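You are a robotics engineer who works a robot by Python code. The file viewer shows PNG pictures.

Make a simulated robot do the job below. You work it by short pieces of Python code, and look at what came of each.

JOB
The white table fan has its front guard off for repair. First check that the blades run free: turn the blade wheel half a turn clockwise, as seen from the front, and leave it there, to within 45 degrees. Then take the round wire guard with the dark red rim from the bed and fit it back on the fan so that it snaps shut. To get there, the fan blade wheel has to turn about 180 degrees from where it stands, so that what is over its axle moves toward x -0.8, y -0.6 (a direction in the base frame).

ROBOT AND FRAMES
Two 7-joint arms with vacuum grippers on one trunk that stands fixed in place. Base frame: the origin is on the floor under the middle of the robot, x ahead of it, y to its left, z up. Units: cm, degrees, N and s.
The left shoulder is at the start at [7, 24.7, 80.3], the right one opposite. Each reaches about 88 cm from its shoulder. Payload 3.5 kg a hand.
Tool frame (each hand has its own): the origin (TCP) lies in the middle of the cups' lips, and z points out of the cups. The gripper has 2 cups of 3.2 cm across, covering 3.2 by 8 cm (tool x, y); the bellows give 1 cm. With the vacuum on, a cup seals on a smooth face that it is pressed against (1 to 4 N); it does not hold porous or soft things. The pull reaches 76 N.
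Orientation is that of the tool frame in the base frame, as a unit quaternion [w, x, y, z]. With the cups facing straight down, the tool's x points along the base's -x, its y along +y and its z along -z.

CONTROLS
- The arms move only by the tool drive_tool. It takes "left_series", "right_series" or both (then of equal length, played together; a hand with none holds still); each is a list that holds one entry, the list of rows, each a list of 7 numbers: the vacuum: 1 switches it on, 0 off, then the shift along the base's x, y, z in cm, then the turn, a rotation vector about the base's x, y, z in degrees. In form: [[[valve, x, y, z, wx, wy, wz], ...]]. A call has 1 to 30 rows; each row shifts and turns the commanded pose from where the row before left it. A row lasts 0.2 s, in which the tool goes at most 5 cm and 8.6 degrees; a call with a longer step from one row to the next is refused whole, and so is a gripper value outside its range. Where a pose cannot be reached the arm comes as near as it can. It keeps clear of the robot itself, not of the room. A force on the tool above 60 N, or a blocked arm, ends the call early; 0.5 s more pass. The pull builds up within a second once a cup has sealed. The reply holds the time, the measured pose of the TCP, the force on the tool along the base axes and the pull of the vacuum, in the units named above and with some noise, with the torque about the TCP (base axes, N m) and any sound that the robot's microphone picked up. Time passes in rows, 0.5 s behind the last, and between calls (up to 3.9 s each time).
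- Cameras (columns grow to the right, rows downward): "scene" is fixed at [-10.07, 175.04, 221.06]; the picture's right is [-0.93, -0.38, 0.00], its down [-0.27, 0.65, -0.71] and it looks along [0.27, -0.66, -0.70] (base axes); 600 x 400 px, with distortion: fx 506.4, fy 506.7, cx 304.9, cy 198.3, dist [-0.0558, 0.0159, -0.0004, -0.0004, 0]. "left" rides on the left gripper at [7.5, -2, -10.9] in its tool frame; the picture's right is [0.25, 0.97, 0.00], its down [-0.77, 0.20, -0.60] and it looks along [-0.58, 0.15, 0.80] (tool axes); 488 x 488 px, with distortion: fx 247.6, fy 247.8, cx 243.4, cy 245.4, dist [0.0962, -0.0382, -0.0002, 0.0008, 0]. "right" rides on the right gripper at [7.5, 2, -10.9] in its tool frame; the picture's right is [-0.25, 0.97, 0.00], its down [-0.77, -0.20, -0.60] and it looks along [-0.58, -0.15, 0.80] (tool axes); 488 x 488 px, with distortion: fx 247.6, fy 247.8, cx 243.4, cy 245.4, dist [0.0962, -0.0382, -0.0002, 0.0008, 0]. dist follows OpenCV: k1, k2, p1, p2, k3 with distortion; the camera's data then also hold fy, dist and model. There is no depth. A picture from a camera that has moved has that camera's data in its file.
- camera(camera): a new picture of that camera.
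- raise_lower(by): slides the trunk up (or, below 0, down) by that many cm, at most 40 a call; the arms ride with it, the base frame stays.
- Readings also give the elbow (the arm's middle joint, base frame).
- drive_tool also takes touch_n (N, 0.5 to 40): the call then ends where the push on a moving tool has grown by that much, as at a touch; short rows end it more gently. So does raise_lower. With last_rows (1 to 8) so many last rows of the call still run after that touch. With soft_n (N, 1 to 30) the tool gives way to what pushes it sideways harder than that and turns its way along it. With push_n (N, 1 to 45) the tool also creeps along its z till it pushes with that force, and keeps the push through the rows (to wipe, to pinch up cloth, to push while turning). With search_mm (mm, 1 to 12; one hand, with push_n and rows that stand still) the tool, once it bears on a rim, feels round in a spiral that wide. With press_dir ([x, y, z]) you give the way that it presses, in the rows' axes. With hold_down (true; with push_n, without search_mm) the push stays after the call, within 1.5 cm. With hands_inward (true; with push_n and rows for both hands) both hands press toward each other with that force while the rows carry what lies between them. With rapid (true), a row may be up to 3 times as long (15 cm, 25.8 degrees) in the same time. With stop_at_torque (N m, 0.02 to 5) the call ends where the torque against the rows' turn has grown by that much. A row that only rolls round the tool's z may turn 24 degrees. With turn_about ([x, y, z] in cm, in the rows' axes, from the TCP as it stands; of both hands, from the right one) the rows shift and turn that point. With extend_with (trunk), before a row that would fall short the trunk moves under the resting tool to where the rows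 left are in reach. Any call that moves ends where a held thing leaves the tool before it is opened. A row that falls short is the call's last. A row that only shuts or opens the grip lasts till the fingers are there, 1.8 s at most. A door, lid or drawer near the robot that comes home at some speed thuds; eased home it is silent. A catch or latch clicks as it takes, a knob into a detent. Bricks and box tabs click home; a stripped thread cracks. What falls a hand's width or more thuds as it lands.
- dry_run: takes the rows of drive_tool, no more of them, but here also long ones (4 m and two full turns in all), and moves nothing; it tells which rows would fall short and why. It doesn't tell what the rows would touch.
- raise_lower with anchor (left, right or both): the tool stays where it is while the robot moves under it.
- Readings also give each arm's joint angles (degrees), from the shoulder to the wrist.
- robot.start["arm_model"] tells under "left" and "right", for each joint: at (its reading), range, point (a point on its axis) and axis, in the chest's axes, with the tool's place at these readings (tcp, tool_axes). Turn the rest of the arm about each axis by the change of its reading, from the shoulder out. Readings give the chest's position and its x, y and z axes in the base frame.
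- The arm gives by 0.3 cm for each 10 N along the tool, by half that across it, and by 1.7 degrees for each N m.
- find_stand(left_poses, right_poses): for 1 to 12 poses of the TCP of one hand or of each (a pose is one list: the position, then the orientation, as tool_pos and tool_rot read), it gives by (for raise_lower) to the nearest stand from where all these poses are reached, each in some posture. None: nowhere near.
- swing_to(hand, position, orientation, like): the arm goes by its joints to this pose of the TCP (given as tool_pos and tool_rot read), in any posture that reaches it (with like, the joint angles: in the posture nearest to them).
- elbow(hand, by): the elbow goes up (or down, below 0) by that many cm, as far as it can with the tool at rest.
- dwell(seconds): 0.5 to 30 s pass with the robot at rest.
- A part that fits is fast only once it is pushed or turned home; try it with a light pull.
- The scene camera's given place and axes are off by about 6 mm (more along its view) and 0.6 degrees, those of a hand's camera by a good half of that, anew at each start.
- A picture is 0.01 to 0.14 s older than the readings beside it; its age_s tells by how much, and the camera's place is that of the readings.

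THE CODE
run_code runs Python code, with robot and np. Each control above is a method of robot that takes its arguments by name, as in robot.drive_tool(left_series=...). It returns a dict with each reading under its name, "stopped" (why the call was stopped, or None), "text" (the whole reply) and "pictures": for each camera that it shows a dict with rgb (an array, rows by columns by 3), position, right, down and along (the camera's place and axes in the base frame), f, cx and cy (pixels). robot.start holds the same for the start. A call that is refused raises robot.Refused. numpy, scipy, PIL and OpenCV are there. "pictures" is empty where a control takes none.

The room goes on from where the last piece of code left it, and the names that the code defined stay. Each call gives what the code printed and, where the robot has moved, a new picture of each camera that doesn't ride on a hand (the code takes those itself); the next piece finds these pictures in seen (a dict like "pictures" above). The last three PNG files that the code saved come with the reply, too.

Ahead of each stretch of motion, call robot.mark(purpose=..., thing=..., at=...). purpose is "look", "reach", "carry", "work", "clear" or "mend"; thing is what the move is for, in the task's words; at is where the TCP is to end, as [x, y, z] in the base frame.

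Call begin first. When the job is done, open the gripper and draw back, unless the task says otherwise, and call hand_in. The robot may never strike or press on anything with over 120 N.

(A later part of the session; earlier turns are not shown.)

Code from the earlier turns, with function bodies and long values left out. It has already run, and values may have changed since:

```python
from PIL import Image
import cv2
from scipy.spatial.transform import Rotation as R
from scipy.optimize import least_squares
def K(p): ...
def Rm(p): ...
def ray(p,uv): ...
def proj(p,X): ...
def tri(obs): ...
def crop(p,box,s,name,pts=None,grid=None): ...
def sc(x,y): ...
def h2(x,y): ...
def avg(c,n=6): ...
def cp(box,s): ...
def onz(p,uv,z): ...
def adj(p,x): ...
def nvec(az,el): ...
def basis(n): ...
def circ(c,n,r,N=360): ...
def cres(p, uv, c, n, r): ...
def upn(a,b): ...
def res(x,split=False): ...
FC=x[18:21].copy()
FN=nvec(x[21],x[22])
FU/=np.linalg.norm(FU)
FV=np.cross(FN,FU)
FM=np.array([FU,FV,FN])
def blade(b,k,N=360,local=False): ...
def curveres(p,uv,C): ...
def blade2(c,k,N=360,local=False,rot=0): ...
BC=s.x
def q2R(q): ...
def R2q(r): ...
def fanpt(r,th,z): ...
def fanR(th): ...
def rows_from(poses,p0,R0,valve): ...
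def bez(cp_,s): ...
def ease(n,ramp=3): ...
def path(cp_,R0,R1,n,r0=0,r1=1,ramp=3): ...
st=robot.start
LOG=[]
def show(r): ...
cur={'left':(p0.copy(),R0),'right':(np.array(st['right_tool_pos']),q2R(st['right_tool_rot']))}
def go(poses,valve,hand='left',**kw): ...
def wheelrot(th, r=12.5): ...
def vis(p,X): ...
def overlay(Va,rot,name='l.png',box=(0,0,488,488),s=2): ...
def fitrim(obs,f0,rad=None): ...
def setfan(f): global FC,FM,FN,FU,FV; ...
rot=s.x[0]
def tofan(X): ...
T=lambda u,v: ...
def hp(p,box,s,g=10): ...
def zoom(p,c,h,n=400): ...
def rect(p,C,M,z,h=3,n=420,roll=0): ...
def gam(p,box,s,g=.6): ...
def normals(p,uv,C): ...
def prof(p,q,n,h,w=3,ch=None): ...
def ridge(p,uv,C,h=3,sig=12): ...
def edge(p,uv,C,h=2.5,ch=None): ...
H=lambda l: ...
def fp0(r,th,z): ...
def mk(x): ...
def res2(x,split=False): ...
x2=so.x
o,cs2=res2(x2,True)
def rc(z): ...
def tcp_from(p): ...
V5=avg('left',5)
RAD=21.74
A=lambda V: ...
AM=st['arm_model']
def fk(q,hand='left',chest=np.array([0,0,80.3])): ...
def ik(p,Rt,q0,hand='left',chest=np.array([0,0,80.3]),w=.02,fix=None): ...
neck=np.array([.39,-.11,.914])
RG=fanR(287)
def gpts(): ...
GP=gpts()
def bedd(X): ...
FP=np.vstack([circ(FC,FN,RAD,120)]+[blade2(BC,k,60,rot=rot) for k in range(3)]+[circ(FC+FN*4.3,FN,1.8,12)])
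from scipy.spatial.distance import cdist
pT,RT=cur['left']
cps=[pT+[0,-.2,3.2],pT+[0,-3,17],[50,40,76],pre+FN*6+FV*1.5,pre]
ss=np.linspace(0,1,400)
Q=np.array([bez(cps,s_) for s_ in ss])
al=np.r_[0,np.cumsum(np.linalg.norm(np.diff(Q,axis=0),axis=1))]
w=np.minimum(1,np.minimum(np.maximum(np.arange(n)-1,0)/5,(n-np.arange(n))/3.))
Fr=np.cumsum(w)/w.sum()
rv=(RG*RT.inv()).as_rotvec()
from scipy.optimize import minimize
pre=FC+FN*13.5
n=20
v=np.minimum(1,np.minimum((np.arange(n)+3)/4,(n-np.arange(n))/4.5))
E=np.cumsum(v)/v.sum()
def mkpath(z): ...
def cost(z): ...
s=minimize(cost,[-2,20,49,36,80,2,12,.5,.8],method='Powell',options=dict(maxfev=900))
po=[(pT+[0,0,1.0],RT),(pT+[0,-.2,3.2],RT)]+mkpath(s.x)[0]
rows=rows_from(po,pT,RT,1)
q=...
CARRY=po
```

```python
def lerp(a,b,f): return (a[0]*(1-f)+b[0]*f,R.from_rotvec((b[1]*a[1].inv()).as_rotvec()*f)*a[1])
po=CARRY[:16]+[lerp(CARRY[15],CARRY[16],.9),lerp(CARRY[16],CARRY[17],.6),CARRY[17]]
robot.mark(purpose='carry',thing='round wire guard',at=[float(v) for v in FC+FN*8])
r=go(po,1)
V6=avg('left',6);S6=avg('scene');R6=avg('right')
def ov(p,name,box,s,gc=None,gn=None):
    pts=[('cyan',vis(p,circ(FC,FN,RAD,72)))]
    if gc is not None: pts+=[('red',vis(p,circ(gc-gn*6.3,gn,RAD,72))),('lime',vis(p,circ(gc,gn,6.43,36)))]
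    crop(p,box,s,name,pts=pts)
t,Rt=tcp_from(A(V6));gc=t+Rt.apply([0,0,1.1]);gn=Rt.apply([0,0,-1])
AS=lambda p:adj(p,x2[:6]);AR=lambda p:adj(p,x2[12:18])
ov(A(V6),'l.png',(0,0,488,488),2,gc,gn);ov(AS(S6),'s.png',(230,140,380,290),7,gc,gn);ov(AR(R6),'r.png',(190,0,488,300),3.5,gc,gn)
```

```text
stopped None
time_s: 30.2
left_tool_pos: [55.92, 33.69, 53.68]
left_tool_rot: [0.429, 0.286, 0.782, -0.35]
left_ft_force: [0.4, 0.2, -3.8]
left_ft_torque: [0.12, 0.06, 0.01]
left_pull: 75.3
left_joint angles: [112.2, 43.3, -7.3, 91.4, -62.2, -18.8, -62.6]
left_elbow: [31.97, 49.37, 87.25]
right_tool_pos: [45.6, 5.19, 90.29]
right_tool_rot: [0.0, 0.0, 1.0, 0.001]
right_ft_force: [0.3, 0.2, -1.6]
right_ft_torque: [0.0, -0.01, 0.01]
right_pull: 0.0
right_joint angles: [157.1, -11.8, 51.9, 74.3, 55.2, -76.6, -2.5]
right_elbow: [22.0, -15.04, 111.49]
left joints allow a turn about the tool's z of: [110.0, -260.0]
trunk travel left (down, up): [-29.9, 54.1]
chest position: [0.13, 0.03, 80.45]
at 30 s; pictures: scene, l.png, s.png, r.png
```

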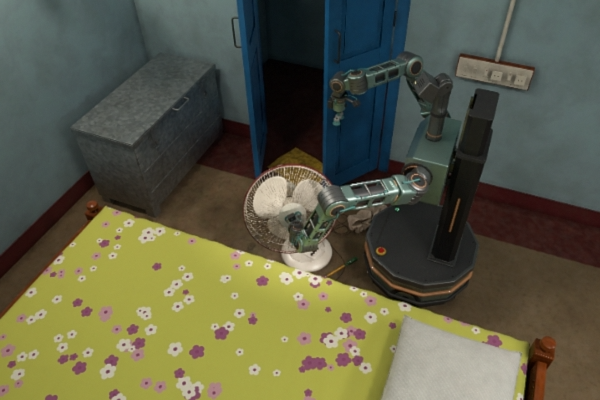

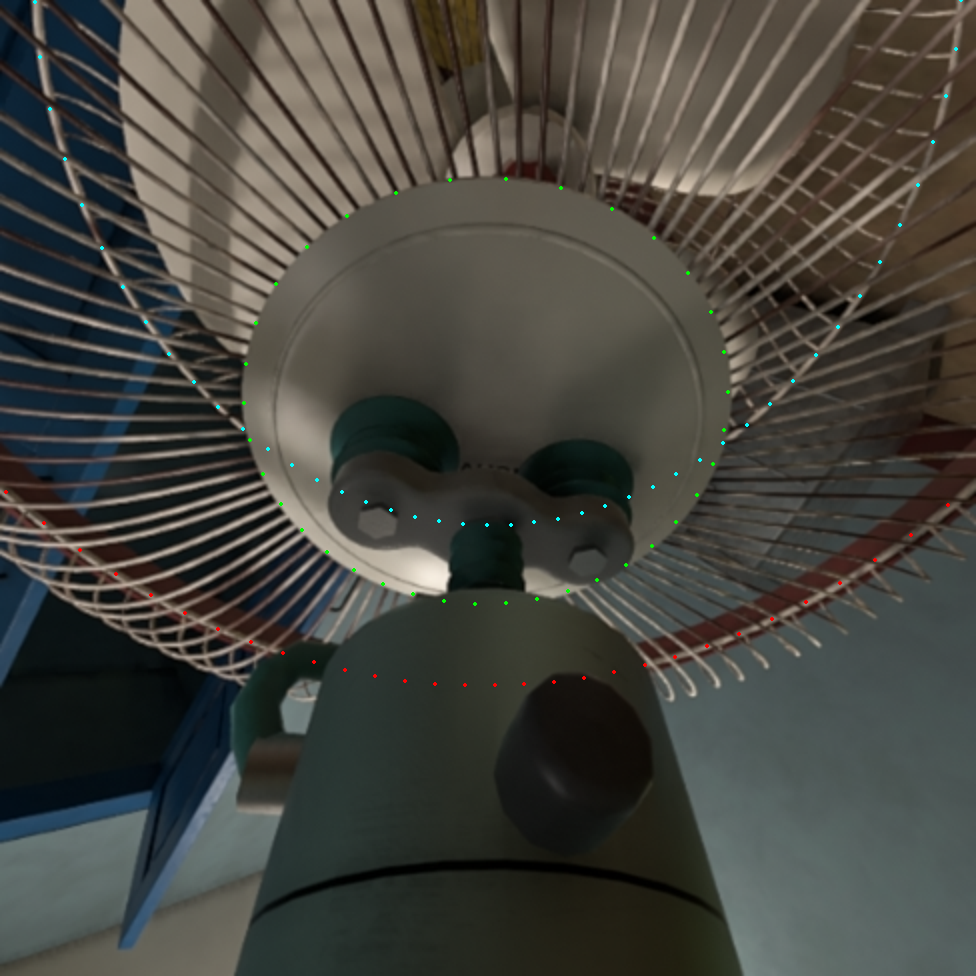

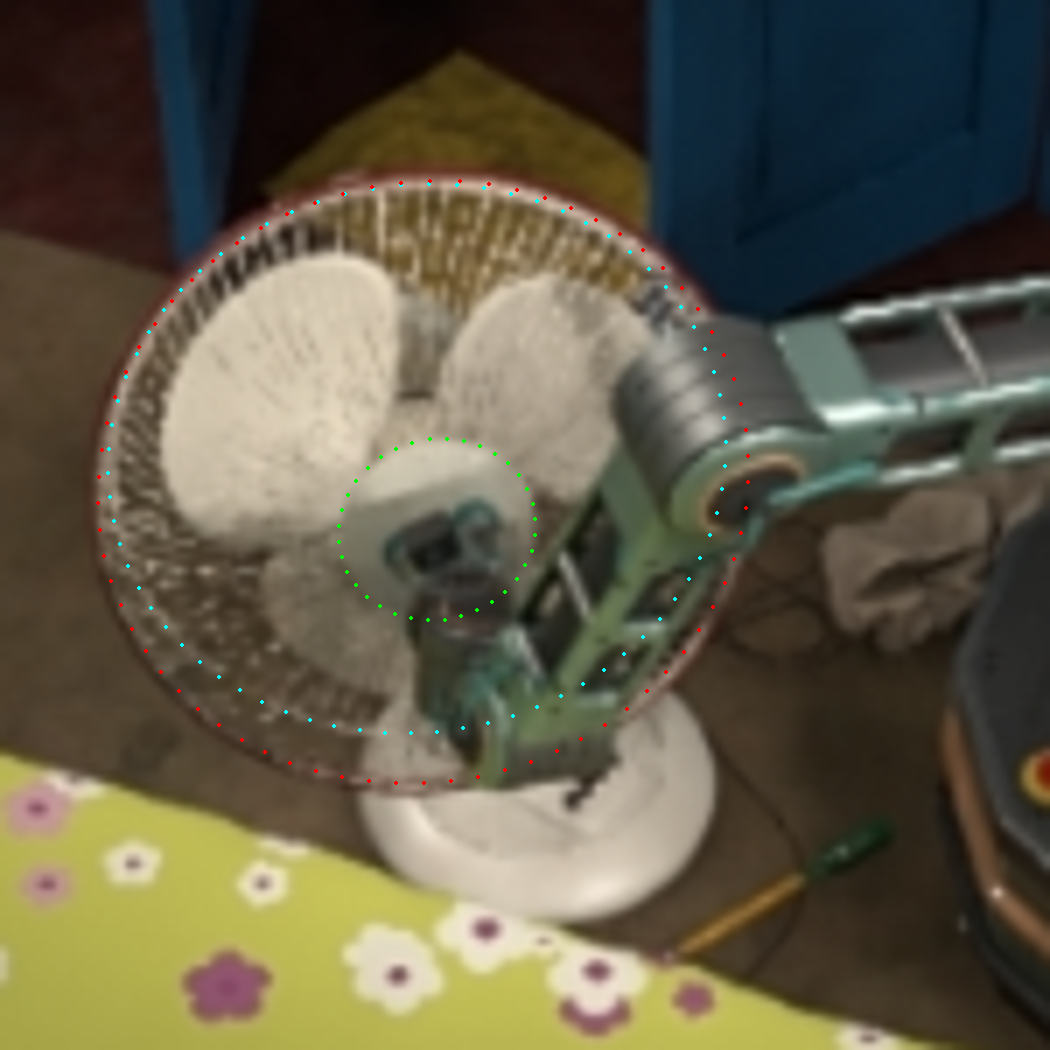

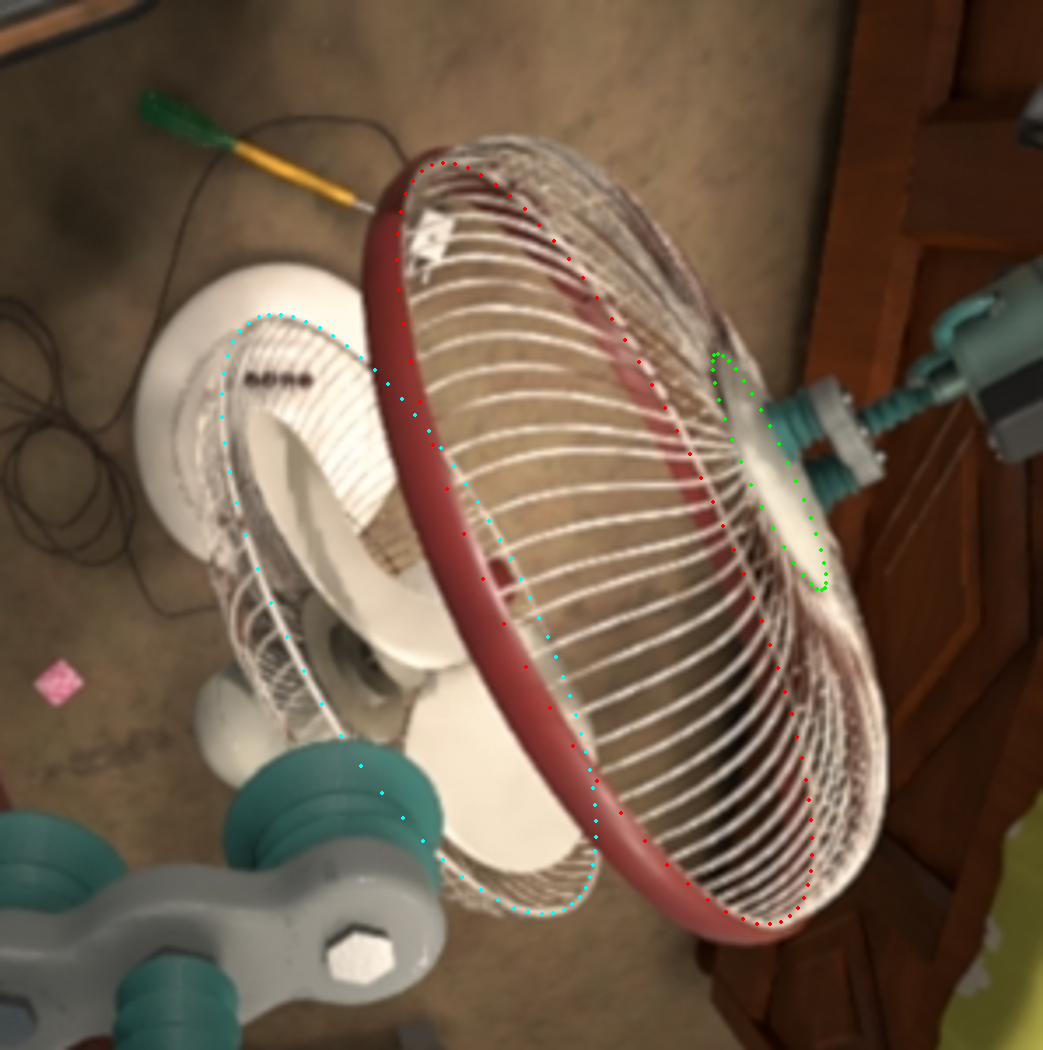

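```python
def inmask(uv):
    # part of the left picture that the gripper does not cover
    m=np.ones((488,488),np.uint8)
    cv2.fillPoly(m,[(np.array([(322,430),(360,388),(440,392),(470,452),(520,452),(580,430),(642,465),(645,600),(690,720),(760,976),(225,976),(222,690),(270,630),(345,625),(322,520)])/2).astype(np.int32)],0)
    return np.array([3<u<484 and 3<v_<484 and m[int(v_),int(u)]>0 for u,v_ in uv])
def gfit(Vv,gc,gn,extra=()):
    p=A(Vv)
    for it in range(2):
        Cb=circ(gc,gn,6.43,720);uv=vis(p,Cb[::12]);uv=uv[inmask(uv)];eb=edge(p,uv,Cb,3)
        Cr=circ(gc-gn*6.3,gn,RAD,1440);uv=vis(p,Cr[::8]);uv=uv[inmask(uv)];er=ridge(p,uv,Cr,2)
        def f(z):
            n_=nvec(z[3],z[4]);return np.r_[cres(p,eb,z[:3],n_,6.43)/.4,cres(p,er,z[:3]-n_*z[5],n_,RAD)/.4,(z[5]-6.3)/.1]
        s=least_squares(f,[*gc,np.degrees(np.arctan2(gn[1],gn[0])),np.degrees(np.arcsin(gn[2])),6.3],loss='cauchy')
        gc,gn=s.x[:3],nvec(*s.x[3:5])
    print('gfit',s.x,np.median(np.abs(s.fun)));return gc,gn,eb,er
gc,gn,eb,er=gfit(V6,gc,gn)
print('badge in tool',Rt.inv().apply(gc-t),'normal',Rt.inv().apply(gn),'ring',Rt.inv().apply(gc-gn*6.3-t))
t5,R5=tcp_from(A(V5));g=x2[24:32];gn5=upn(g[3],g[4])
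print('at pickup',R5.inv().apply(g[:3]-t5),R5.inv().apply(gn5),R5.inv().apply([0,0,1]),R5.inv().apply(g[:3]-gn5*g[6]-t5))
uv=vis(A(V6),circ(FC,FN,RAD,180));uv=uv[inmask(uv)&((uv[:,0]<115)|(uv[:,0]>372))];rv6=ridge(A(V6),uv,circ(FC,FN,RAD,1440),2.5)
print(np.round(cres(A(V6),rv6,FC,FN,RAD),1))
print('tcp-cmd',t-cur['left'][0],np.degrees((Rt*cur['left'][1].inv()).as_rotvec()))
crop(A(V6),(0,0,488,400),2.5,'l.png',pts=[('lime',eb),('yellow',er),('cyan',rv6)])
```

```text
gfit [ 56.267  33.027  53.032 120.452  23.12    6.254] 0.2382584418164023
badge in tool [0.024 0.028 0.945] normal [-0.007  0.003 -1.   ] ring [0.07  0.011 7.245]
at pickup [0.017 0.17  1.074] [ 0.004 -0.001 -1.   ] [-0.005  0.001 -1.   ] [-0.01   0.177  7.38 ]
[-0.  -0.3  0.  -0.1 -0.4 -0.1 -0.1 -0.1 -0.1 -0.2 -0.1 -0.1 -0.1 -0.1
 -0.1 -0.1 -0.1 -0.2 -0.3 -0.1 -0.2 -0.2 -0.4 -0.2 -0.2 -0.2 -0.3 -0.1
 -0.1 -0.1 -0.2 -0.2 -0.1  0.2 -0.2  0.1 -0.1 -0.1  0.1 -0.   0.2 -0.
  0.1  0.1 -0.2  0.1  0.3 -0.   0.1 -0.3 -0.2 -0.1 -0.2 -0.2 -0.  -0.2]
tcp-cmd [ 0.117  0.057 -0.256] [ 0.31   0.277 -0.153]
at 30 s; pictures: l.png
```

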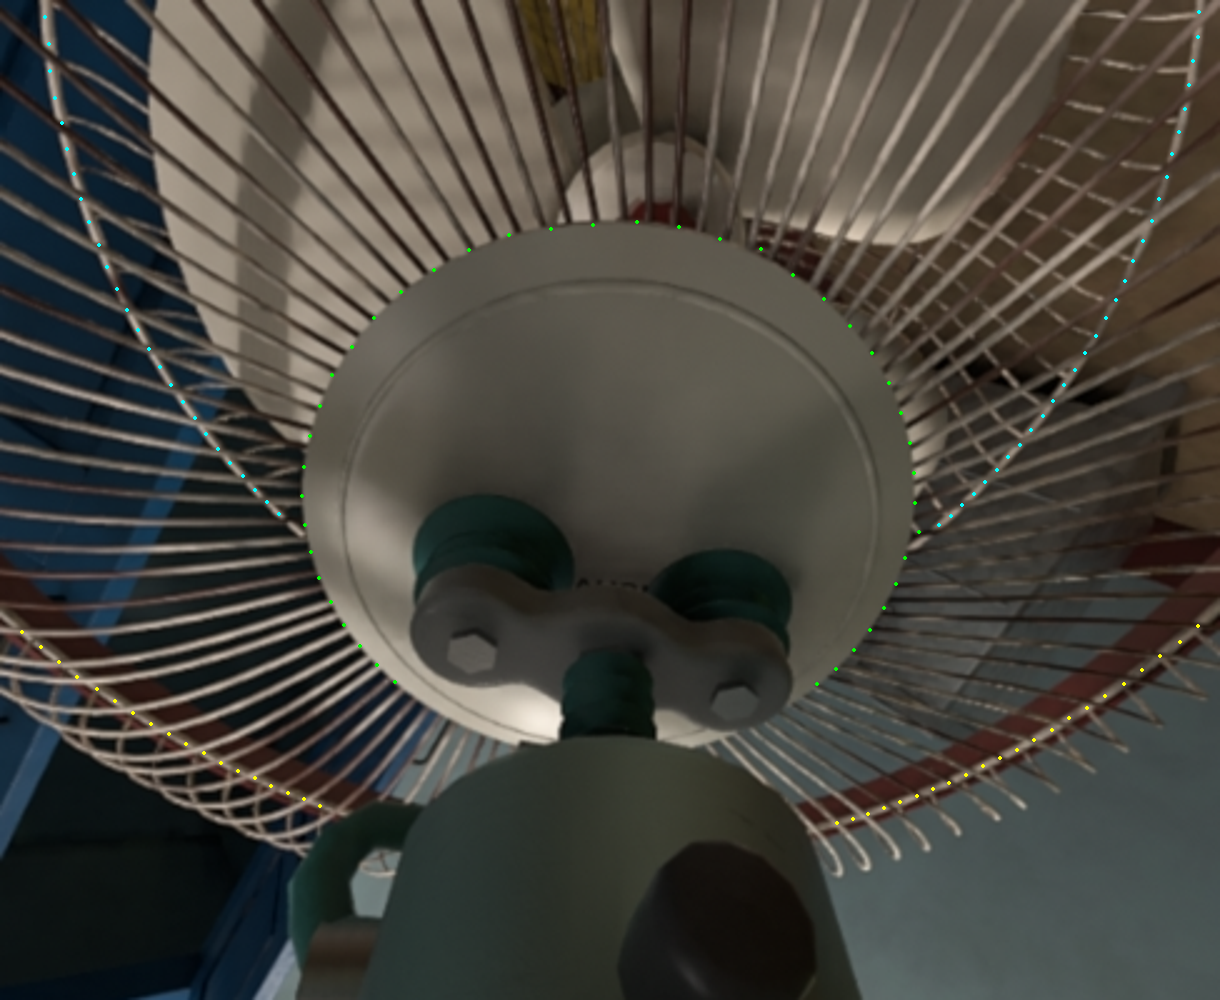

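```python
ringT=np.array([.04,.06,7.28]);nT=np.array([-.005,.002,-1.]);nT/=np.linalg.norm(nT)
def target(gap):
    n0=RG.apply(nT);Rg=R.from_rotvec(np.cross(n0,FN))*RG
    return FC+FN*gap-Rg.apply(ringT),Rg
tp,tR=target(3.6)
pT,RT=cur['left']
pE=pT+(tp-t);RE=tR*Rt.inv()*RT
po=path([pT,pE+FN*3.5,pE],RT,RE,8,0,.85,ramp=2.5)
print([round(cdist(p_+r_.apply(GP),FP).min(),1) for p_,r_ in po])
r=go(po,1)
V7=avg('left',6);S7=avg('scene');R7=avg('right')
t,Rt=tcp_from(A(V7));gn=Rt.apply(nT);gc=t+Rt.apply(ringT)+gn*6.3
print('ring in fan frame',FM@(gc-gn*6.3-FC),FM@gn)
Pp,Ax,_=fk(r['left_joint angles']);print(Pp[4],Ax[4],bedd(Pp[3:6]))
ov(A(V7),'l.png',(0,100,488,400),2.5,gc,gn);ov(AS(S7),'s.png',(230,140,380,290),7,gc,gn);ov(AR(R7),'r.png',(210,50,440,290),4.5,gc,gn)
```

```text
[np.float64(9.6), np.float64(8.8), np.float64(7.5), np.float64(6.3), np.float64(5.0), np.float64(3.3), np.float64(2.2), np.float64(1.7)]
stopped None
time_s: 32.7
left_tool_pos: [59.0, 27.79, 46.07]
left_tool_rot: [0.464, 0.301, 0.747, -0.369]
left_ft_force: [0.8, 0.4, -4.1]
left_ft_torque: [0.13, 0.08, 0.0]
left_pull: 75.9
left_joint angles: [90.2, 38.0, 8.7, 76.7, -66.1, -13.8, -63.6]
left_elbow: [35.64, 46.28, 77.36]
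right_tool_pos: [45.6, 5.18, 90.28]
right_tool_rot: [0.0, 0.0, 1.0, 0.001]
right_ft_force: [-0.3, 0.6, -0.5]
right_ft_torque: [-0.05, 0.0, -0.02]
right_pull: 0.1
right_joint angles: [157.1, -11.8, 51.9, 74.3, 55.2, -76.6, -2.5]
right_elbow: [22.19, -14.8, 111.12]
left joints allow a turn about the tool's z of: [110.0, -270.0]
trunk travel left (down, up): [-29.9, 54.1]
chest position: [0.14, 0.02, 80.45]
ring in fan frame [0.094 0.196 3.658] [ 0.01  -0.005  1.   ]
[44.81  48.896 53.452] [0.745 0.627 0.23 ] [28.323  8.855 13.454]
at 33 s; pictures: scene, l.png, s.png, r.png
```

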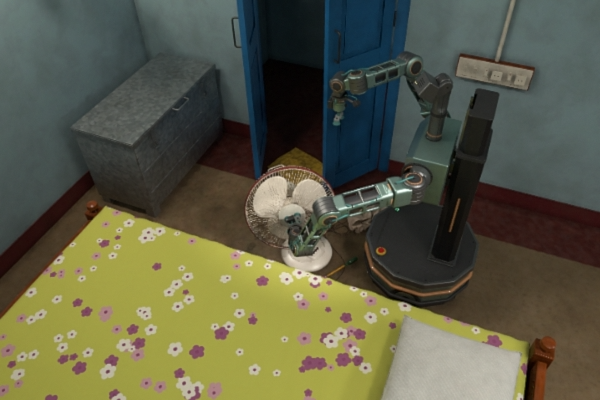

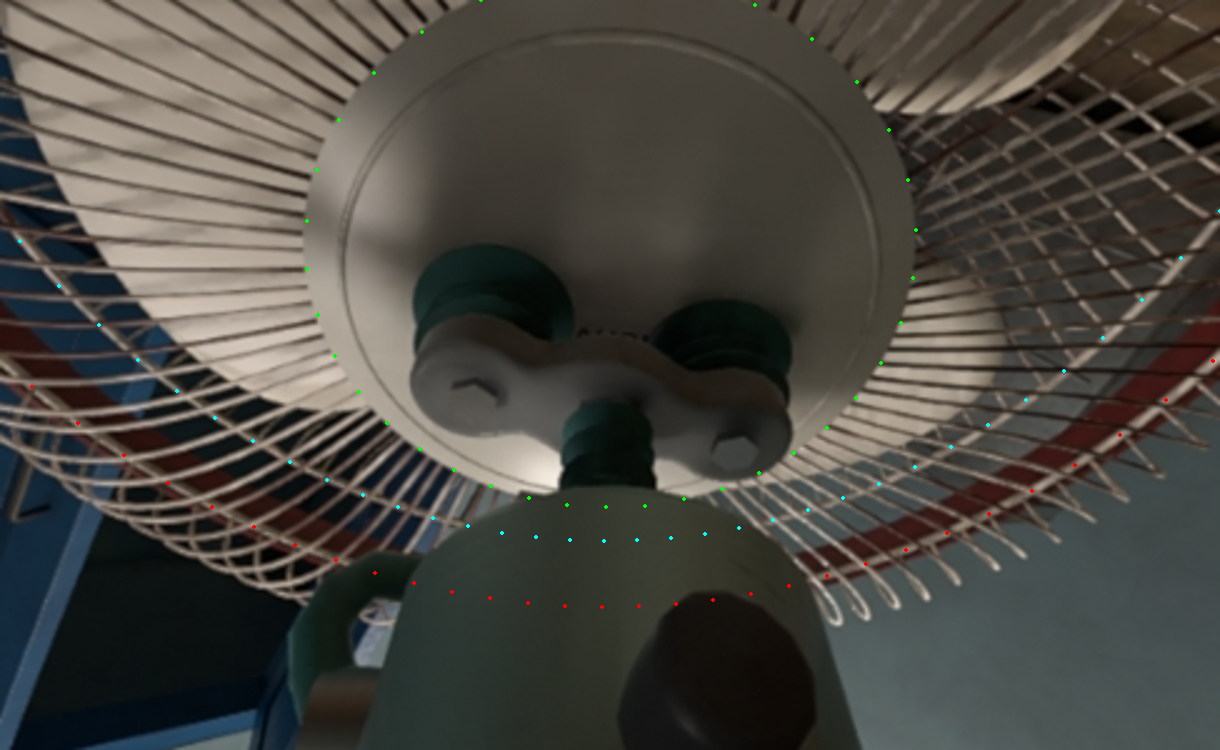

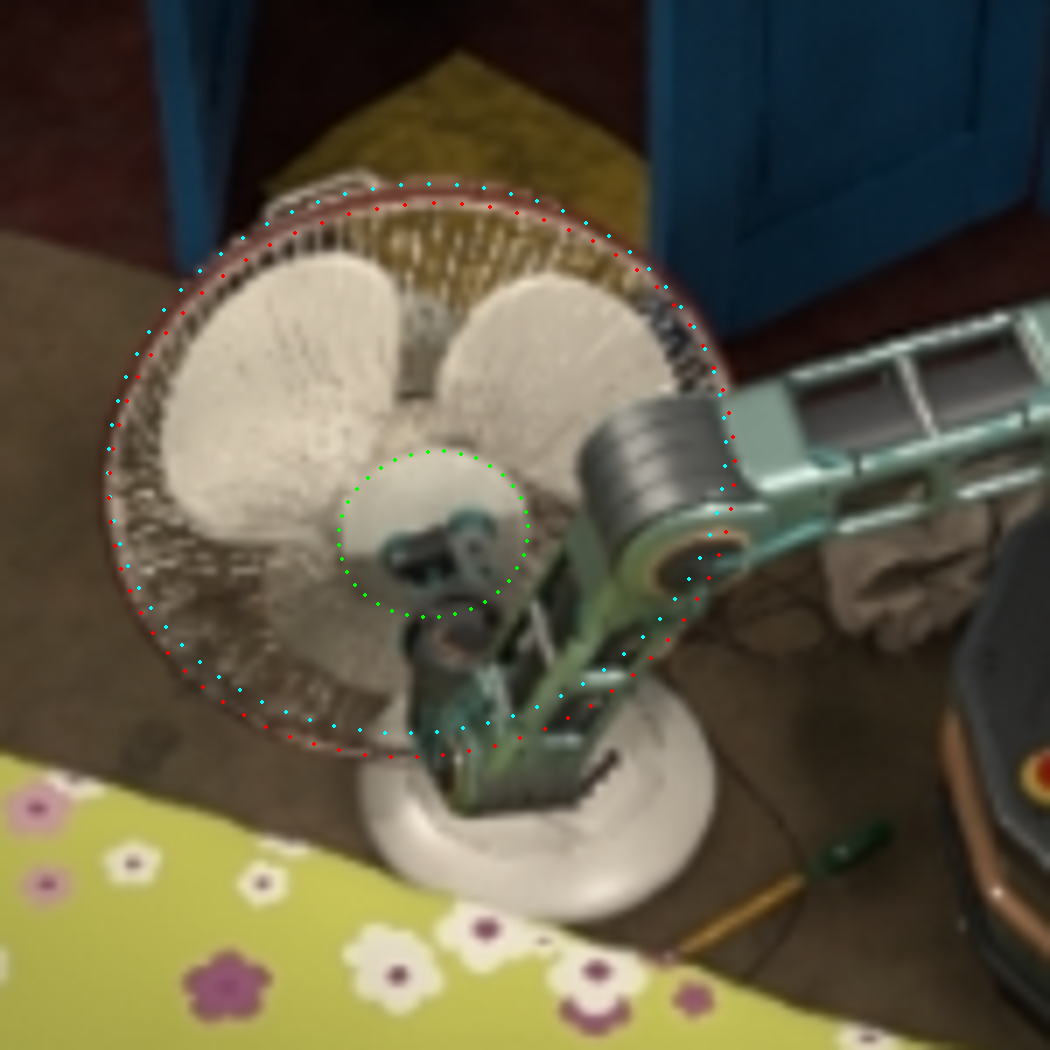

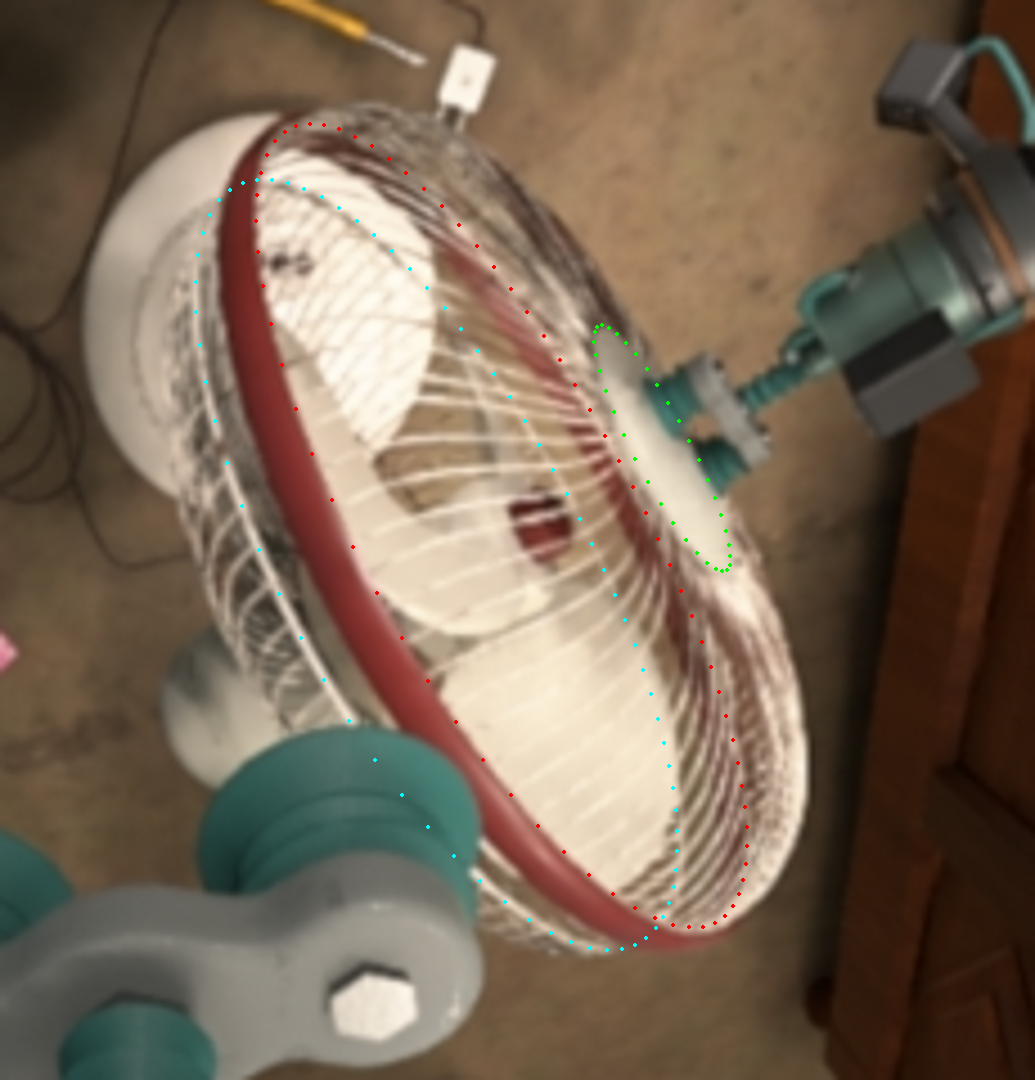

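```python
gc,gn,eb,er=gfit(V7,gc,gn)
print('ring in fan frame',FM@(gc-gn*6.3-FC),FM@gn)
uv=vis(A(V7),circ(FC,FN,RAD,180));uv=uv[inmask(uv)];rv7=ridge(A(V7),uv,circ(FC,FN,RAD,1440),2.5)
print(np.round(cres(A(V7),rv7,FC,FN,RAD),1))
pT,RT=cur['left']
dR=R.from_rotvec(np.cross(gn,FN));ring=gc-gn*6.3
ring2=t+dR.apply(ring-t);off=FM@(ring2-FC);lat=-(off[0]*FU+off[1]*FV);print(off)
po=[(pT+lat*.6-FN*.5,R.from_rotvec(dR.as_rotvec()*.6)*RT),(pT+lat-FN*1.0,dR*RT)]+[(pT+lat-FN*(1+.2*i),dR*RT) for i in range(1,15)]
robot.mark(purpose='work',thing='round wire guard',at=[float(v) for v in FC+FN*7.8])
r=go(po,1,touch_n=6)
def look():
    global V8,S8,R8,t,Rt,gc,gn
    V8=avg('left',4);S8=avg('scene',4);R8=avg('right',4)
    t,Rt=tcp_from(A(V8));gn=Rt.apply(nT);gc=t+Rt.apply(ringT)+gn*6.3
    print('tcp in fan frame',FM@(t-FC))
    gc,gn,eb,er=gfit(V8,gc,gn)
    print('ring in fan frame',FM@(gc-gn*6.3-FC),FM@gn)
    ov(A(V8),'l.png',(0,100,488,400),2.5,gc,gn);ov(AS(S8),'s.png',(230,140,380,290),7);ov(AR(R8),'r.png',(210,50,440,290),4.5)
print('F fan',FM@(np.array(r['left_ft_force'])-[0,0,-3.9]))
look()
```

```text
gfit [ 59.355  26.906  45.33  119.467  17.737   6.268] 0.33908936180676835
ring in fan frame [0.149 0.156 3.683] [ 0.009 -0.002  1.   ]
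[-0.3 -0.4 -0.2 -0.4 -0.3 -0.3 -0.3 -0.3 -0.3 -0.2 -0.3 -0.3 -0.2 -0.4
 -0.3 -0.3 -0.5 -0.4 -0.2 -0.2 -0.2 -0.2 -0.2 -0.2 -0.2 -0.3 -0.3 -0.3
  0.8  0.8  0.7  0.7  0.7  0.4  0.6  0.6  0.5  0.6  0.5  0.7  0.7  0.7
  0.7  0.4  0.8  0.5  0.8  0.6  0.8  0.6  0.9  0.7  0.7  0.6]
[0.217 0.143 3.683]
stopped stopped in row 16 (left hand): the force on the tool changed by as much as was asked; the commanded pose now lies on the row's line, as far along as the tool got
time_s: 36.6
left_tool_pos: [60.64, 25.01, 44.86]
left_tool_rot: [0.459, 0.301, 0.749, -0.372]
left_ft_force: [-2.4, 1.0, -3.3]
left_ft_torque: [0.04, 0.17, 0.29]
left_pull: 75.9
left_joint angles: [87.5, 34.5, 11.6, 73.0, -64.2, -12.3, -61.2]
left_elbow: [36.46, 44.5, 76.03]
right_tool_pos: [45.59, 5.15, 90.29]
right_tool_rot: [0.0, 0.0, 1.0, 0.001]
right_ft_force: [-0.2, -0.8, 0.0]
right_ft_torque: [-0.01, 0.02, 0.0]
right_pull: 0.1
right_joint angles: [157.0, -11.8, 51.9, 74.3, 55.2, -76.6, -2.5]
right_elbow: [22.25, -15.14, 111.2]
left joints allow a turn about the tool's z of: [120.0, -300.0]
trunk travel left (down, up): [-30.0, 54.0]
chest position: [0.12, 0.02, 80.44]
heard: snap
stopped in row 16 (left hand): the force on the tool changed by as much as was asked; the commanded pose now lies on the row's line, as far along as the tool got
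F fan [ 1.618 -0.052  2.121]
tcp in fan frame [-0.12   0.178  7.499]
gfit [ 61.23   24.23   44.255 119.115  18.124   6.249] 0.26440938329466235
ring in fan frame [-0.163  0.086  0.261] [0.004 0.005 1.   ]
at 37 s; pictures: scene, l.png, s.png, r.png
```

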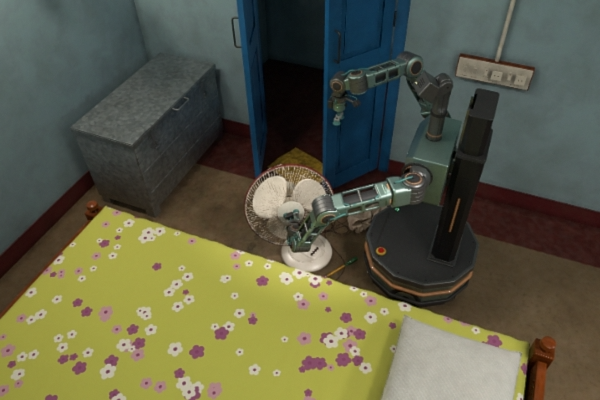

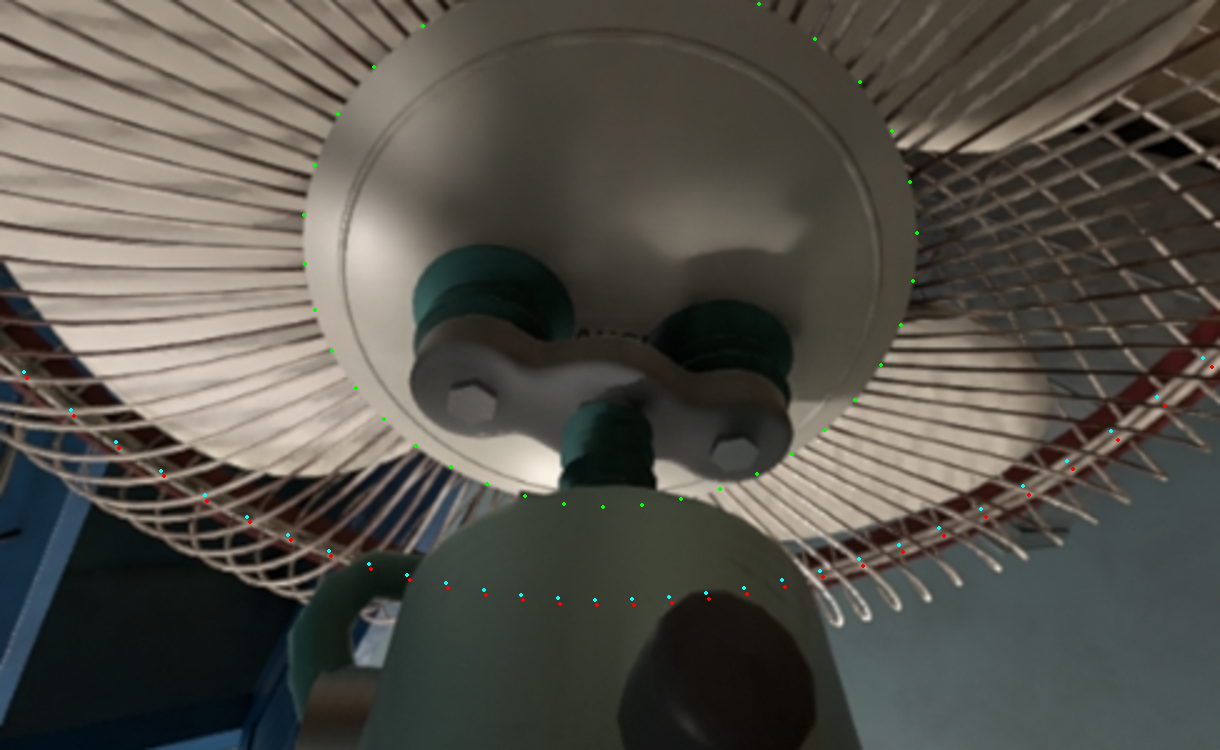

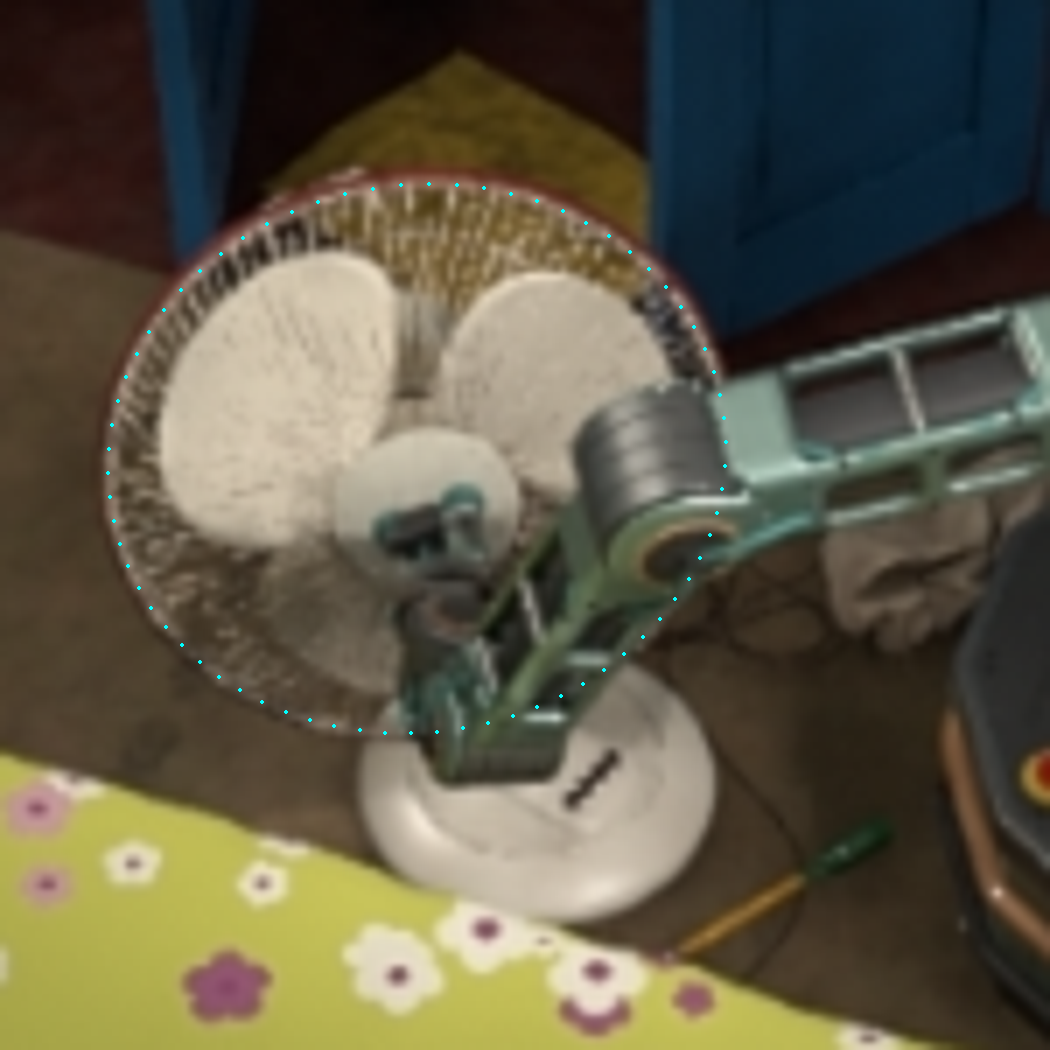

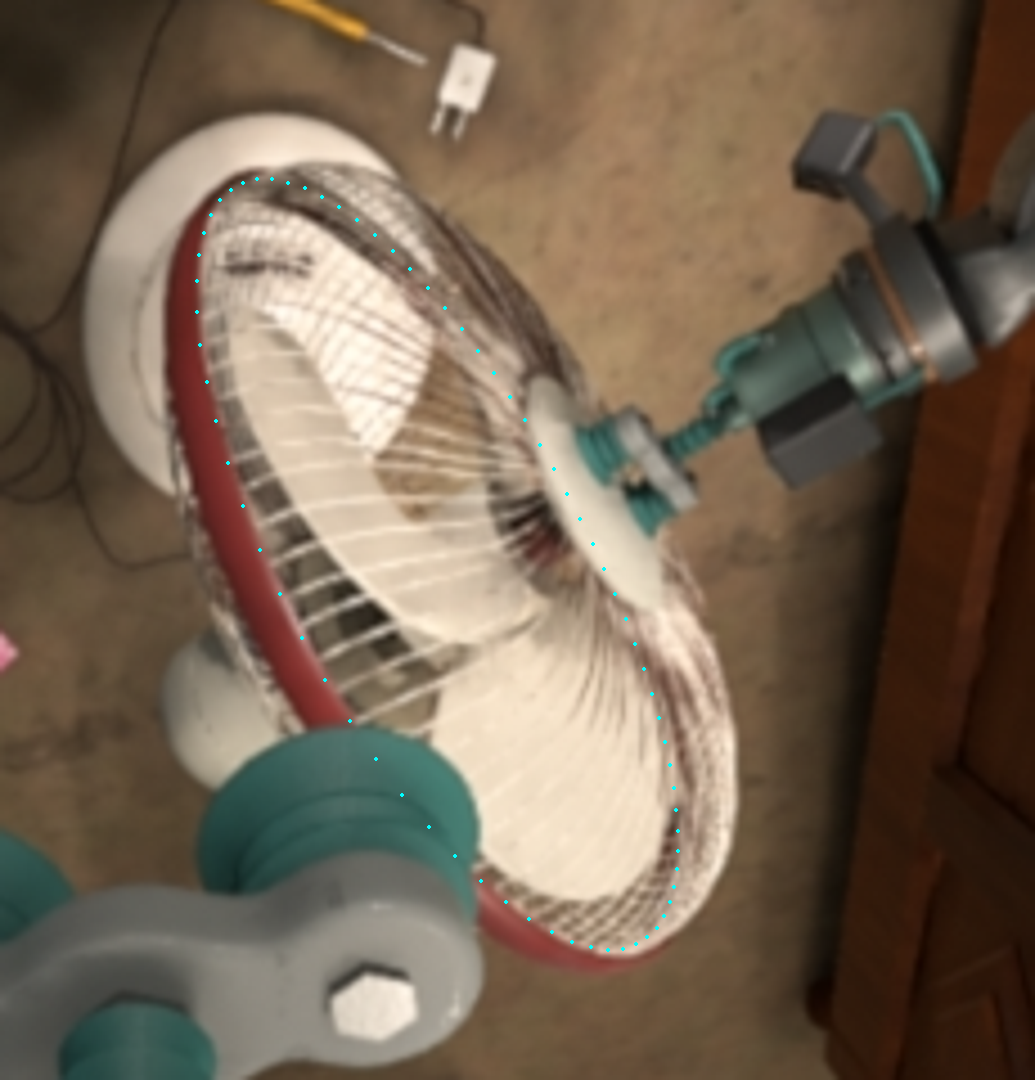

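```python
Vseat=V8
pT,RT=cur['left'];pSeat=pT.copy()
robot.mark(purpose='work',thing='round wire guard',at=[float(v) for v in pT+FN*.5])
r=go([(pT+FN*.1*i,RT) for i in range(1,8)],1,touch_n=6)
print('F fan',FM@(np.array(r['left_ft_force'])-[0,0,-3.9]), 'moved',FM@(np.array(r['left_tool_pos'])-pT))
look()
im=Image.new('RGB',(1280,1120))
for j,Vv in enumerate((Vseat,V8)):
    for i,b in enumerate([(0,205,160,345),(328,205,488,345)]): im.paste(gam(Vv,b,4),(640*i,560*j))
im.save('l.png')
```

```text
stopped stopped in row 5 (left hand): the force on the tool changed by as much as was asked; the commanded pose now lies on the row's line, as far along as the tool got
time_s: 38.0
left_tool_pos: [60.68, 24.98, 44.73]
left_tool_rot: [0.459, 0.301, 0.748, -0.373]
left_ft_force: [-0.7, -1.8, -4.9]
left_ft_torque: [0.02, 0.21, 0.25]
left_pull: 75.8
left_joint angles: [87.5, 34.6, 11.5, 73.2, -64.4, -12.4, -61.4]
left_elbow: [36.61, 44.32, 76.05]
right_tool_pos: [45.61, 5.2, 90.27]
right_tool_rot: [0.0, 0.0, 1.0, 0.001]
right_ft_force: [1.0, 0.2, -0.2]
right_ft_torque: [0.01, -0.05, -0.01]
right_pull: 0.1
right_joint angles: [157.1, -11.9, 51.9, 74.3, 55.2, -76.7, -2.5]
right_elbow: [22.32, -15.03, 111.46]
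left joints allow a turn about the tool's z of: [120.0, -300.0]
trunk travel left (down, up): [-30.0, 54.0]
chest position: [0.15, 0.01, 80.44]
stopped in row 5 (left hand): the force on the tool changed by as much as was asked; the commanded pose now lies on the row's line, as far along as the tool got
F fan [ 1.483 -0.573 -1.484] moved [-0.021 -0.11  -0.083]
tcp in fan frame [-0.044  0.171  7.589]
gfit [ 61.136  24.257  44.274 119.138  18.077   6.243] 0.22471552922920807
ring in fan frame [-0.096  0.088  0.333] [0.004 0.004 1.   ]
at 38 s; pictures: scene, s.png, r.png, l.png
```

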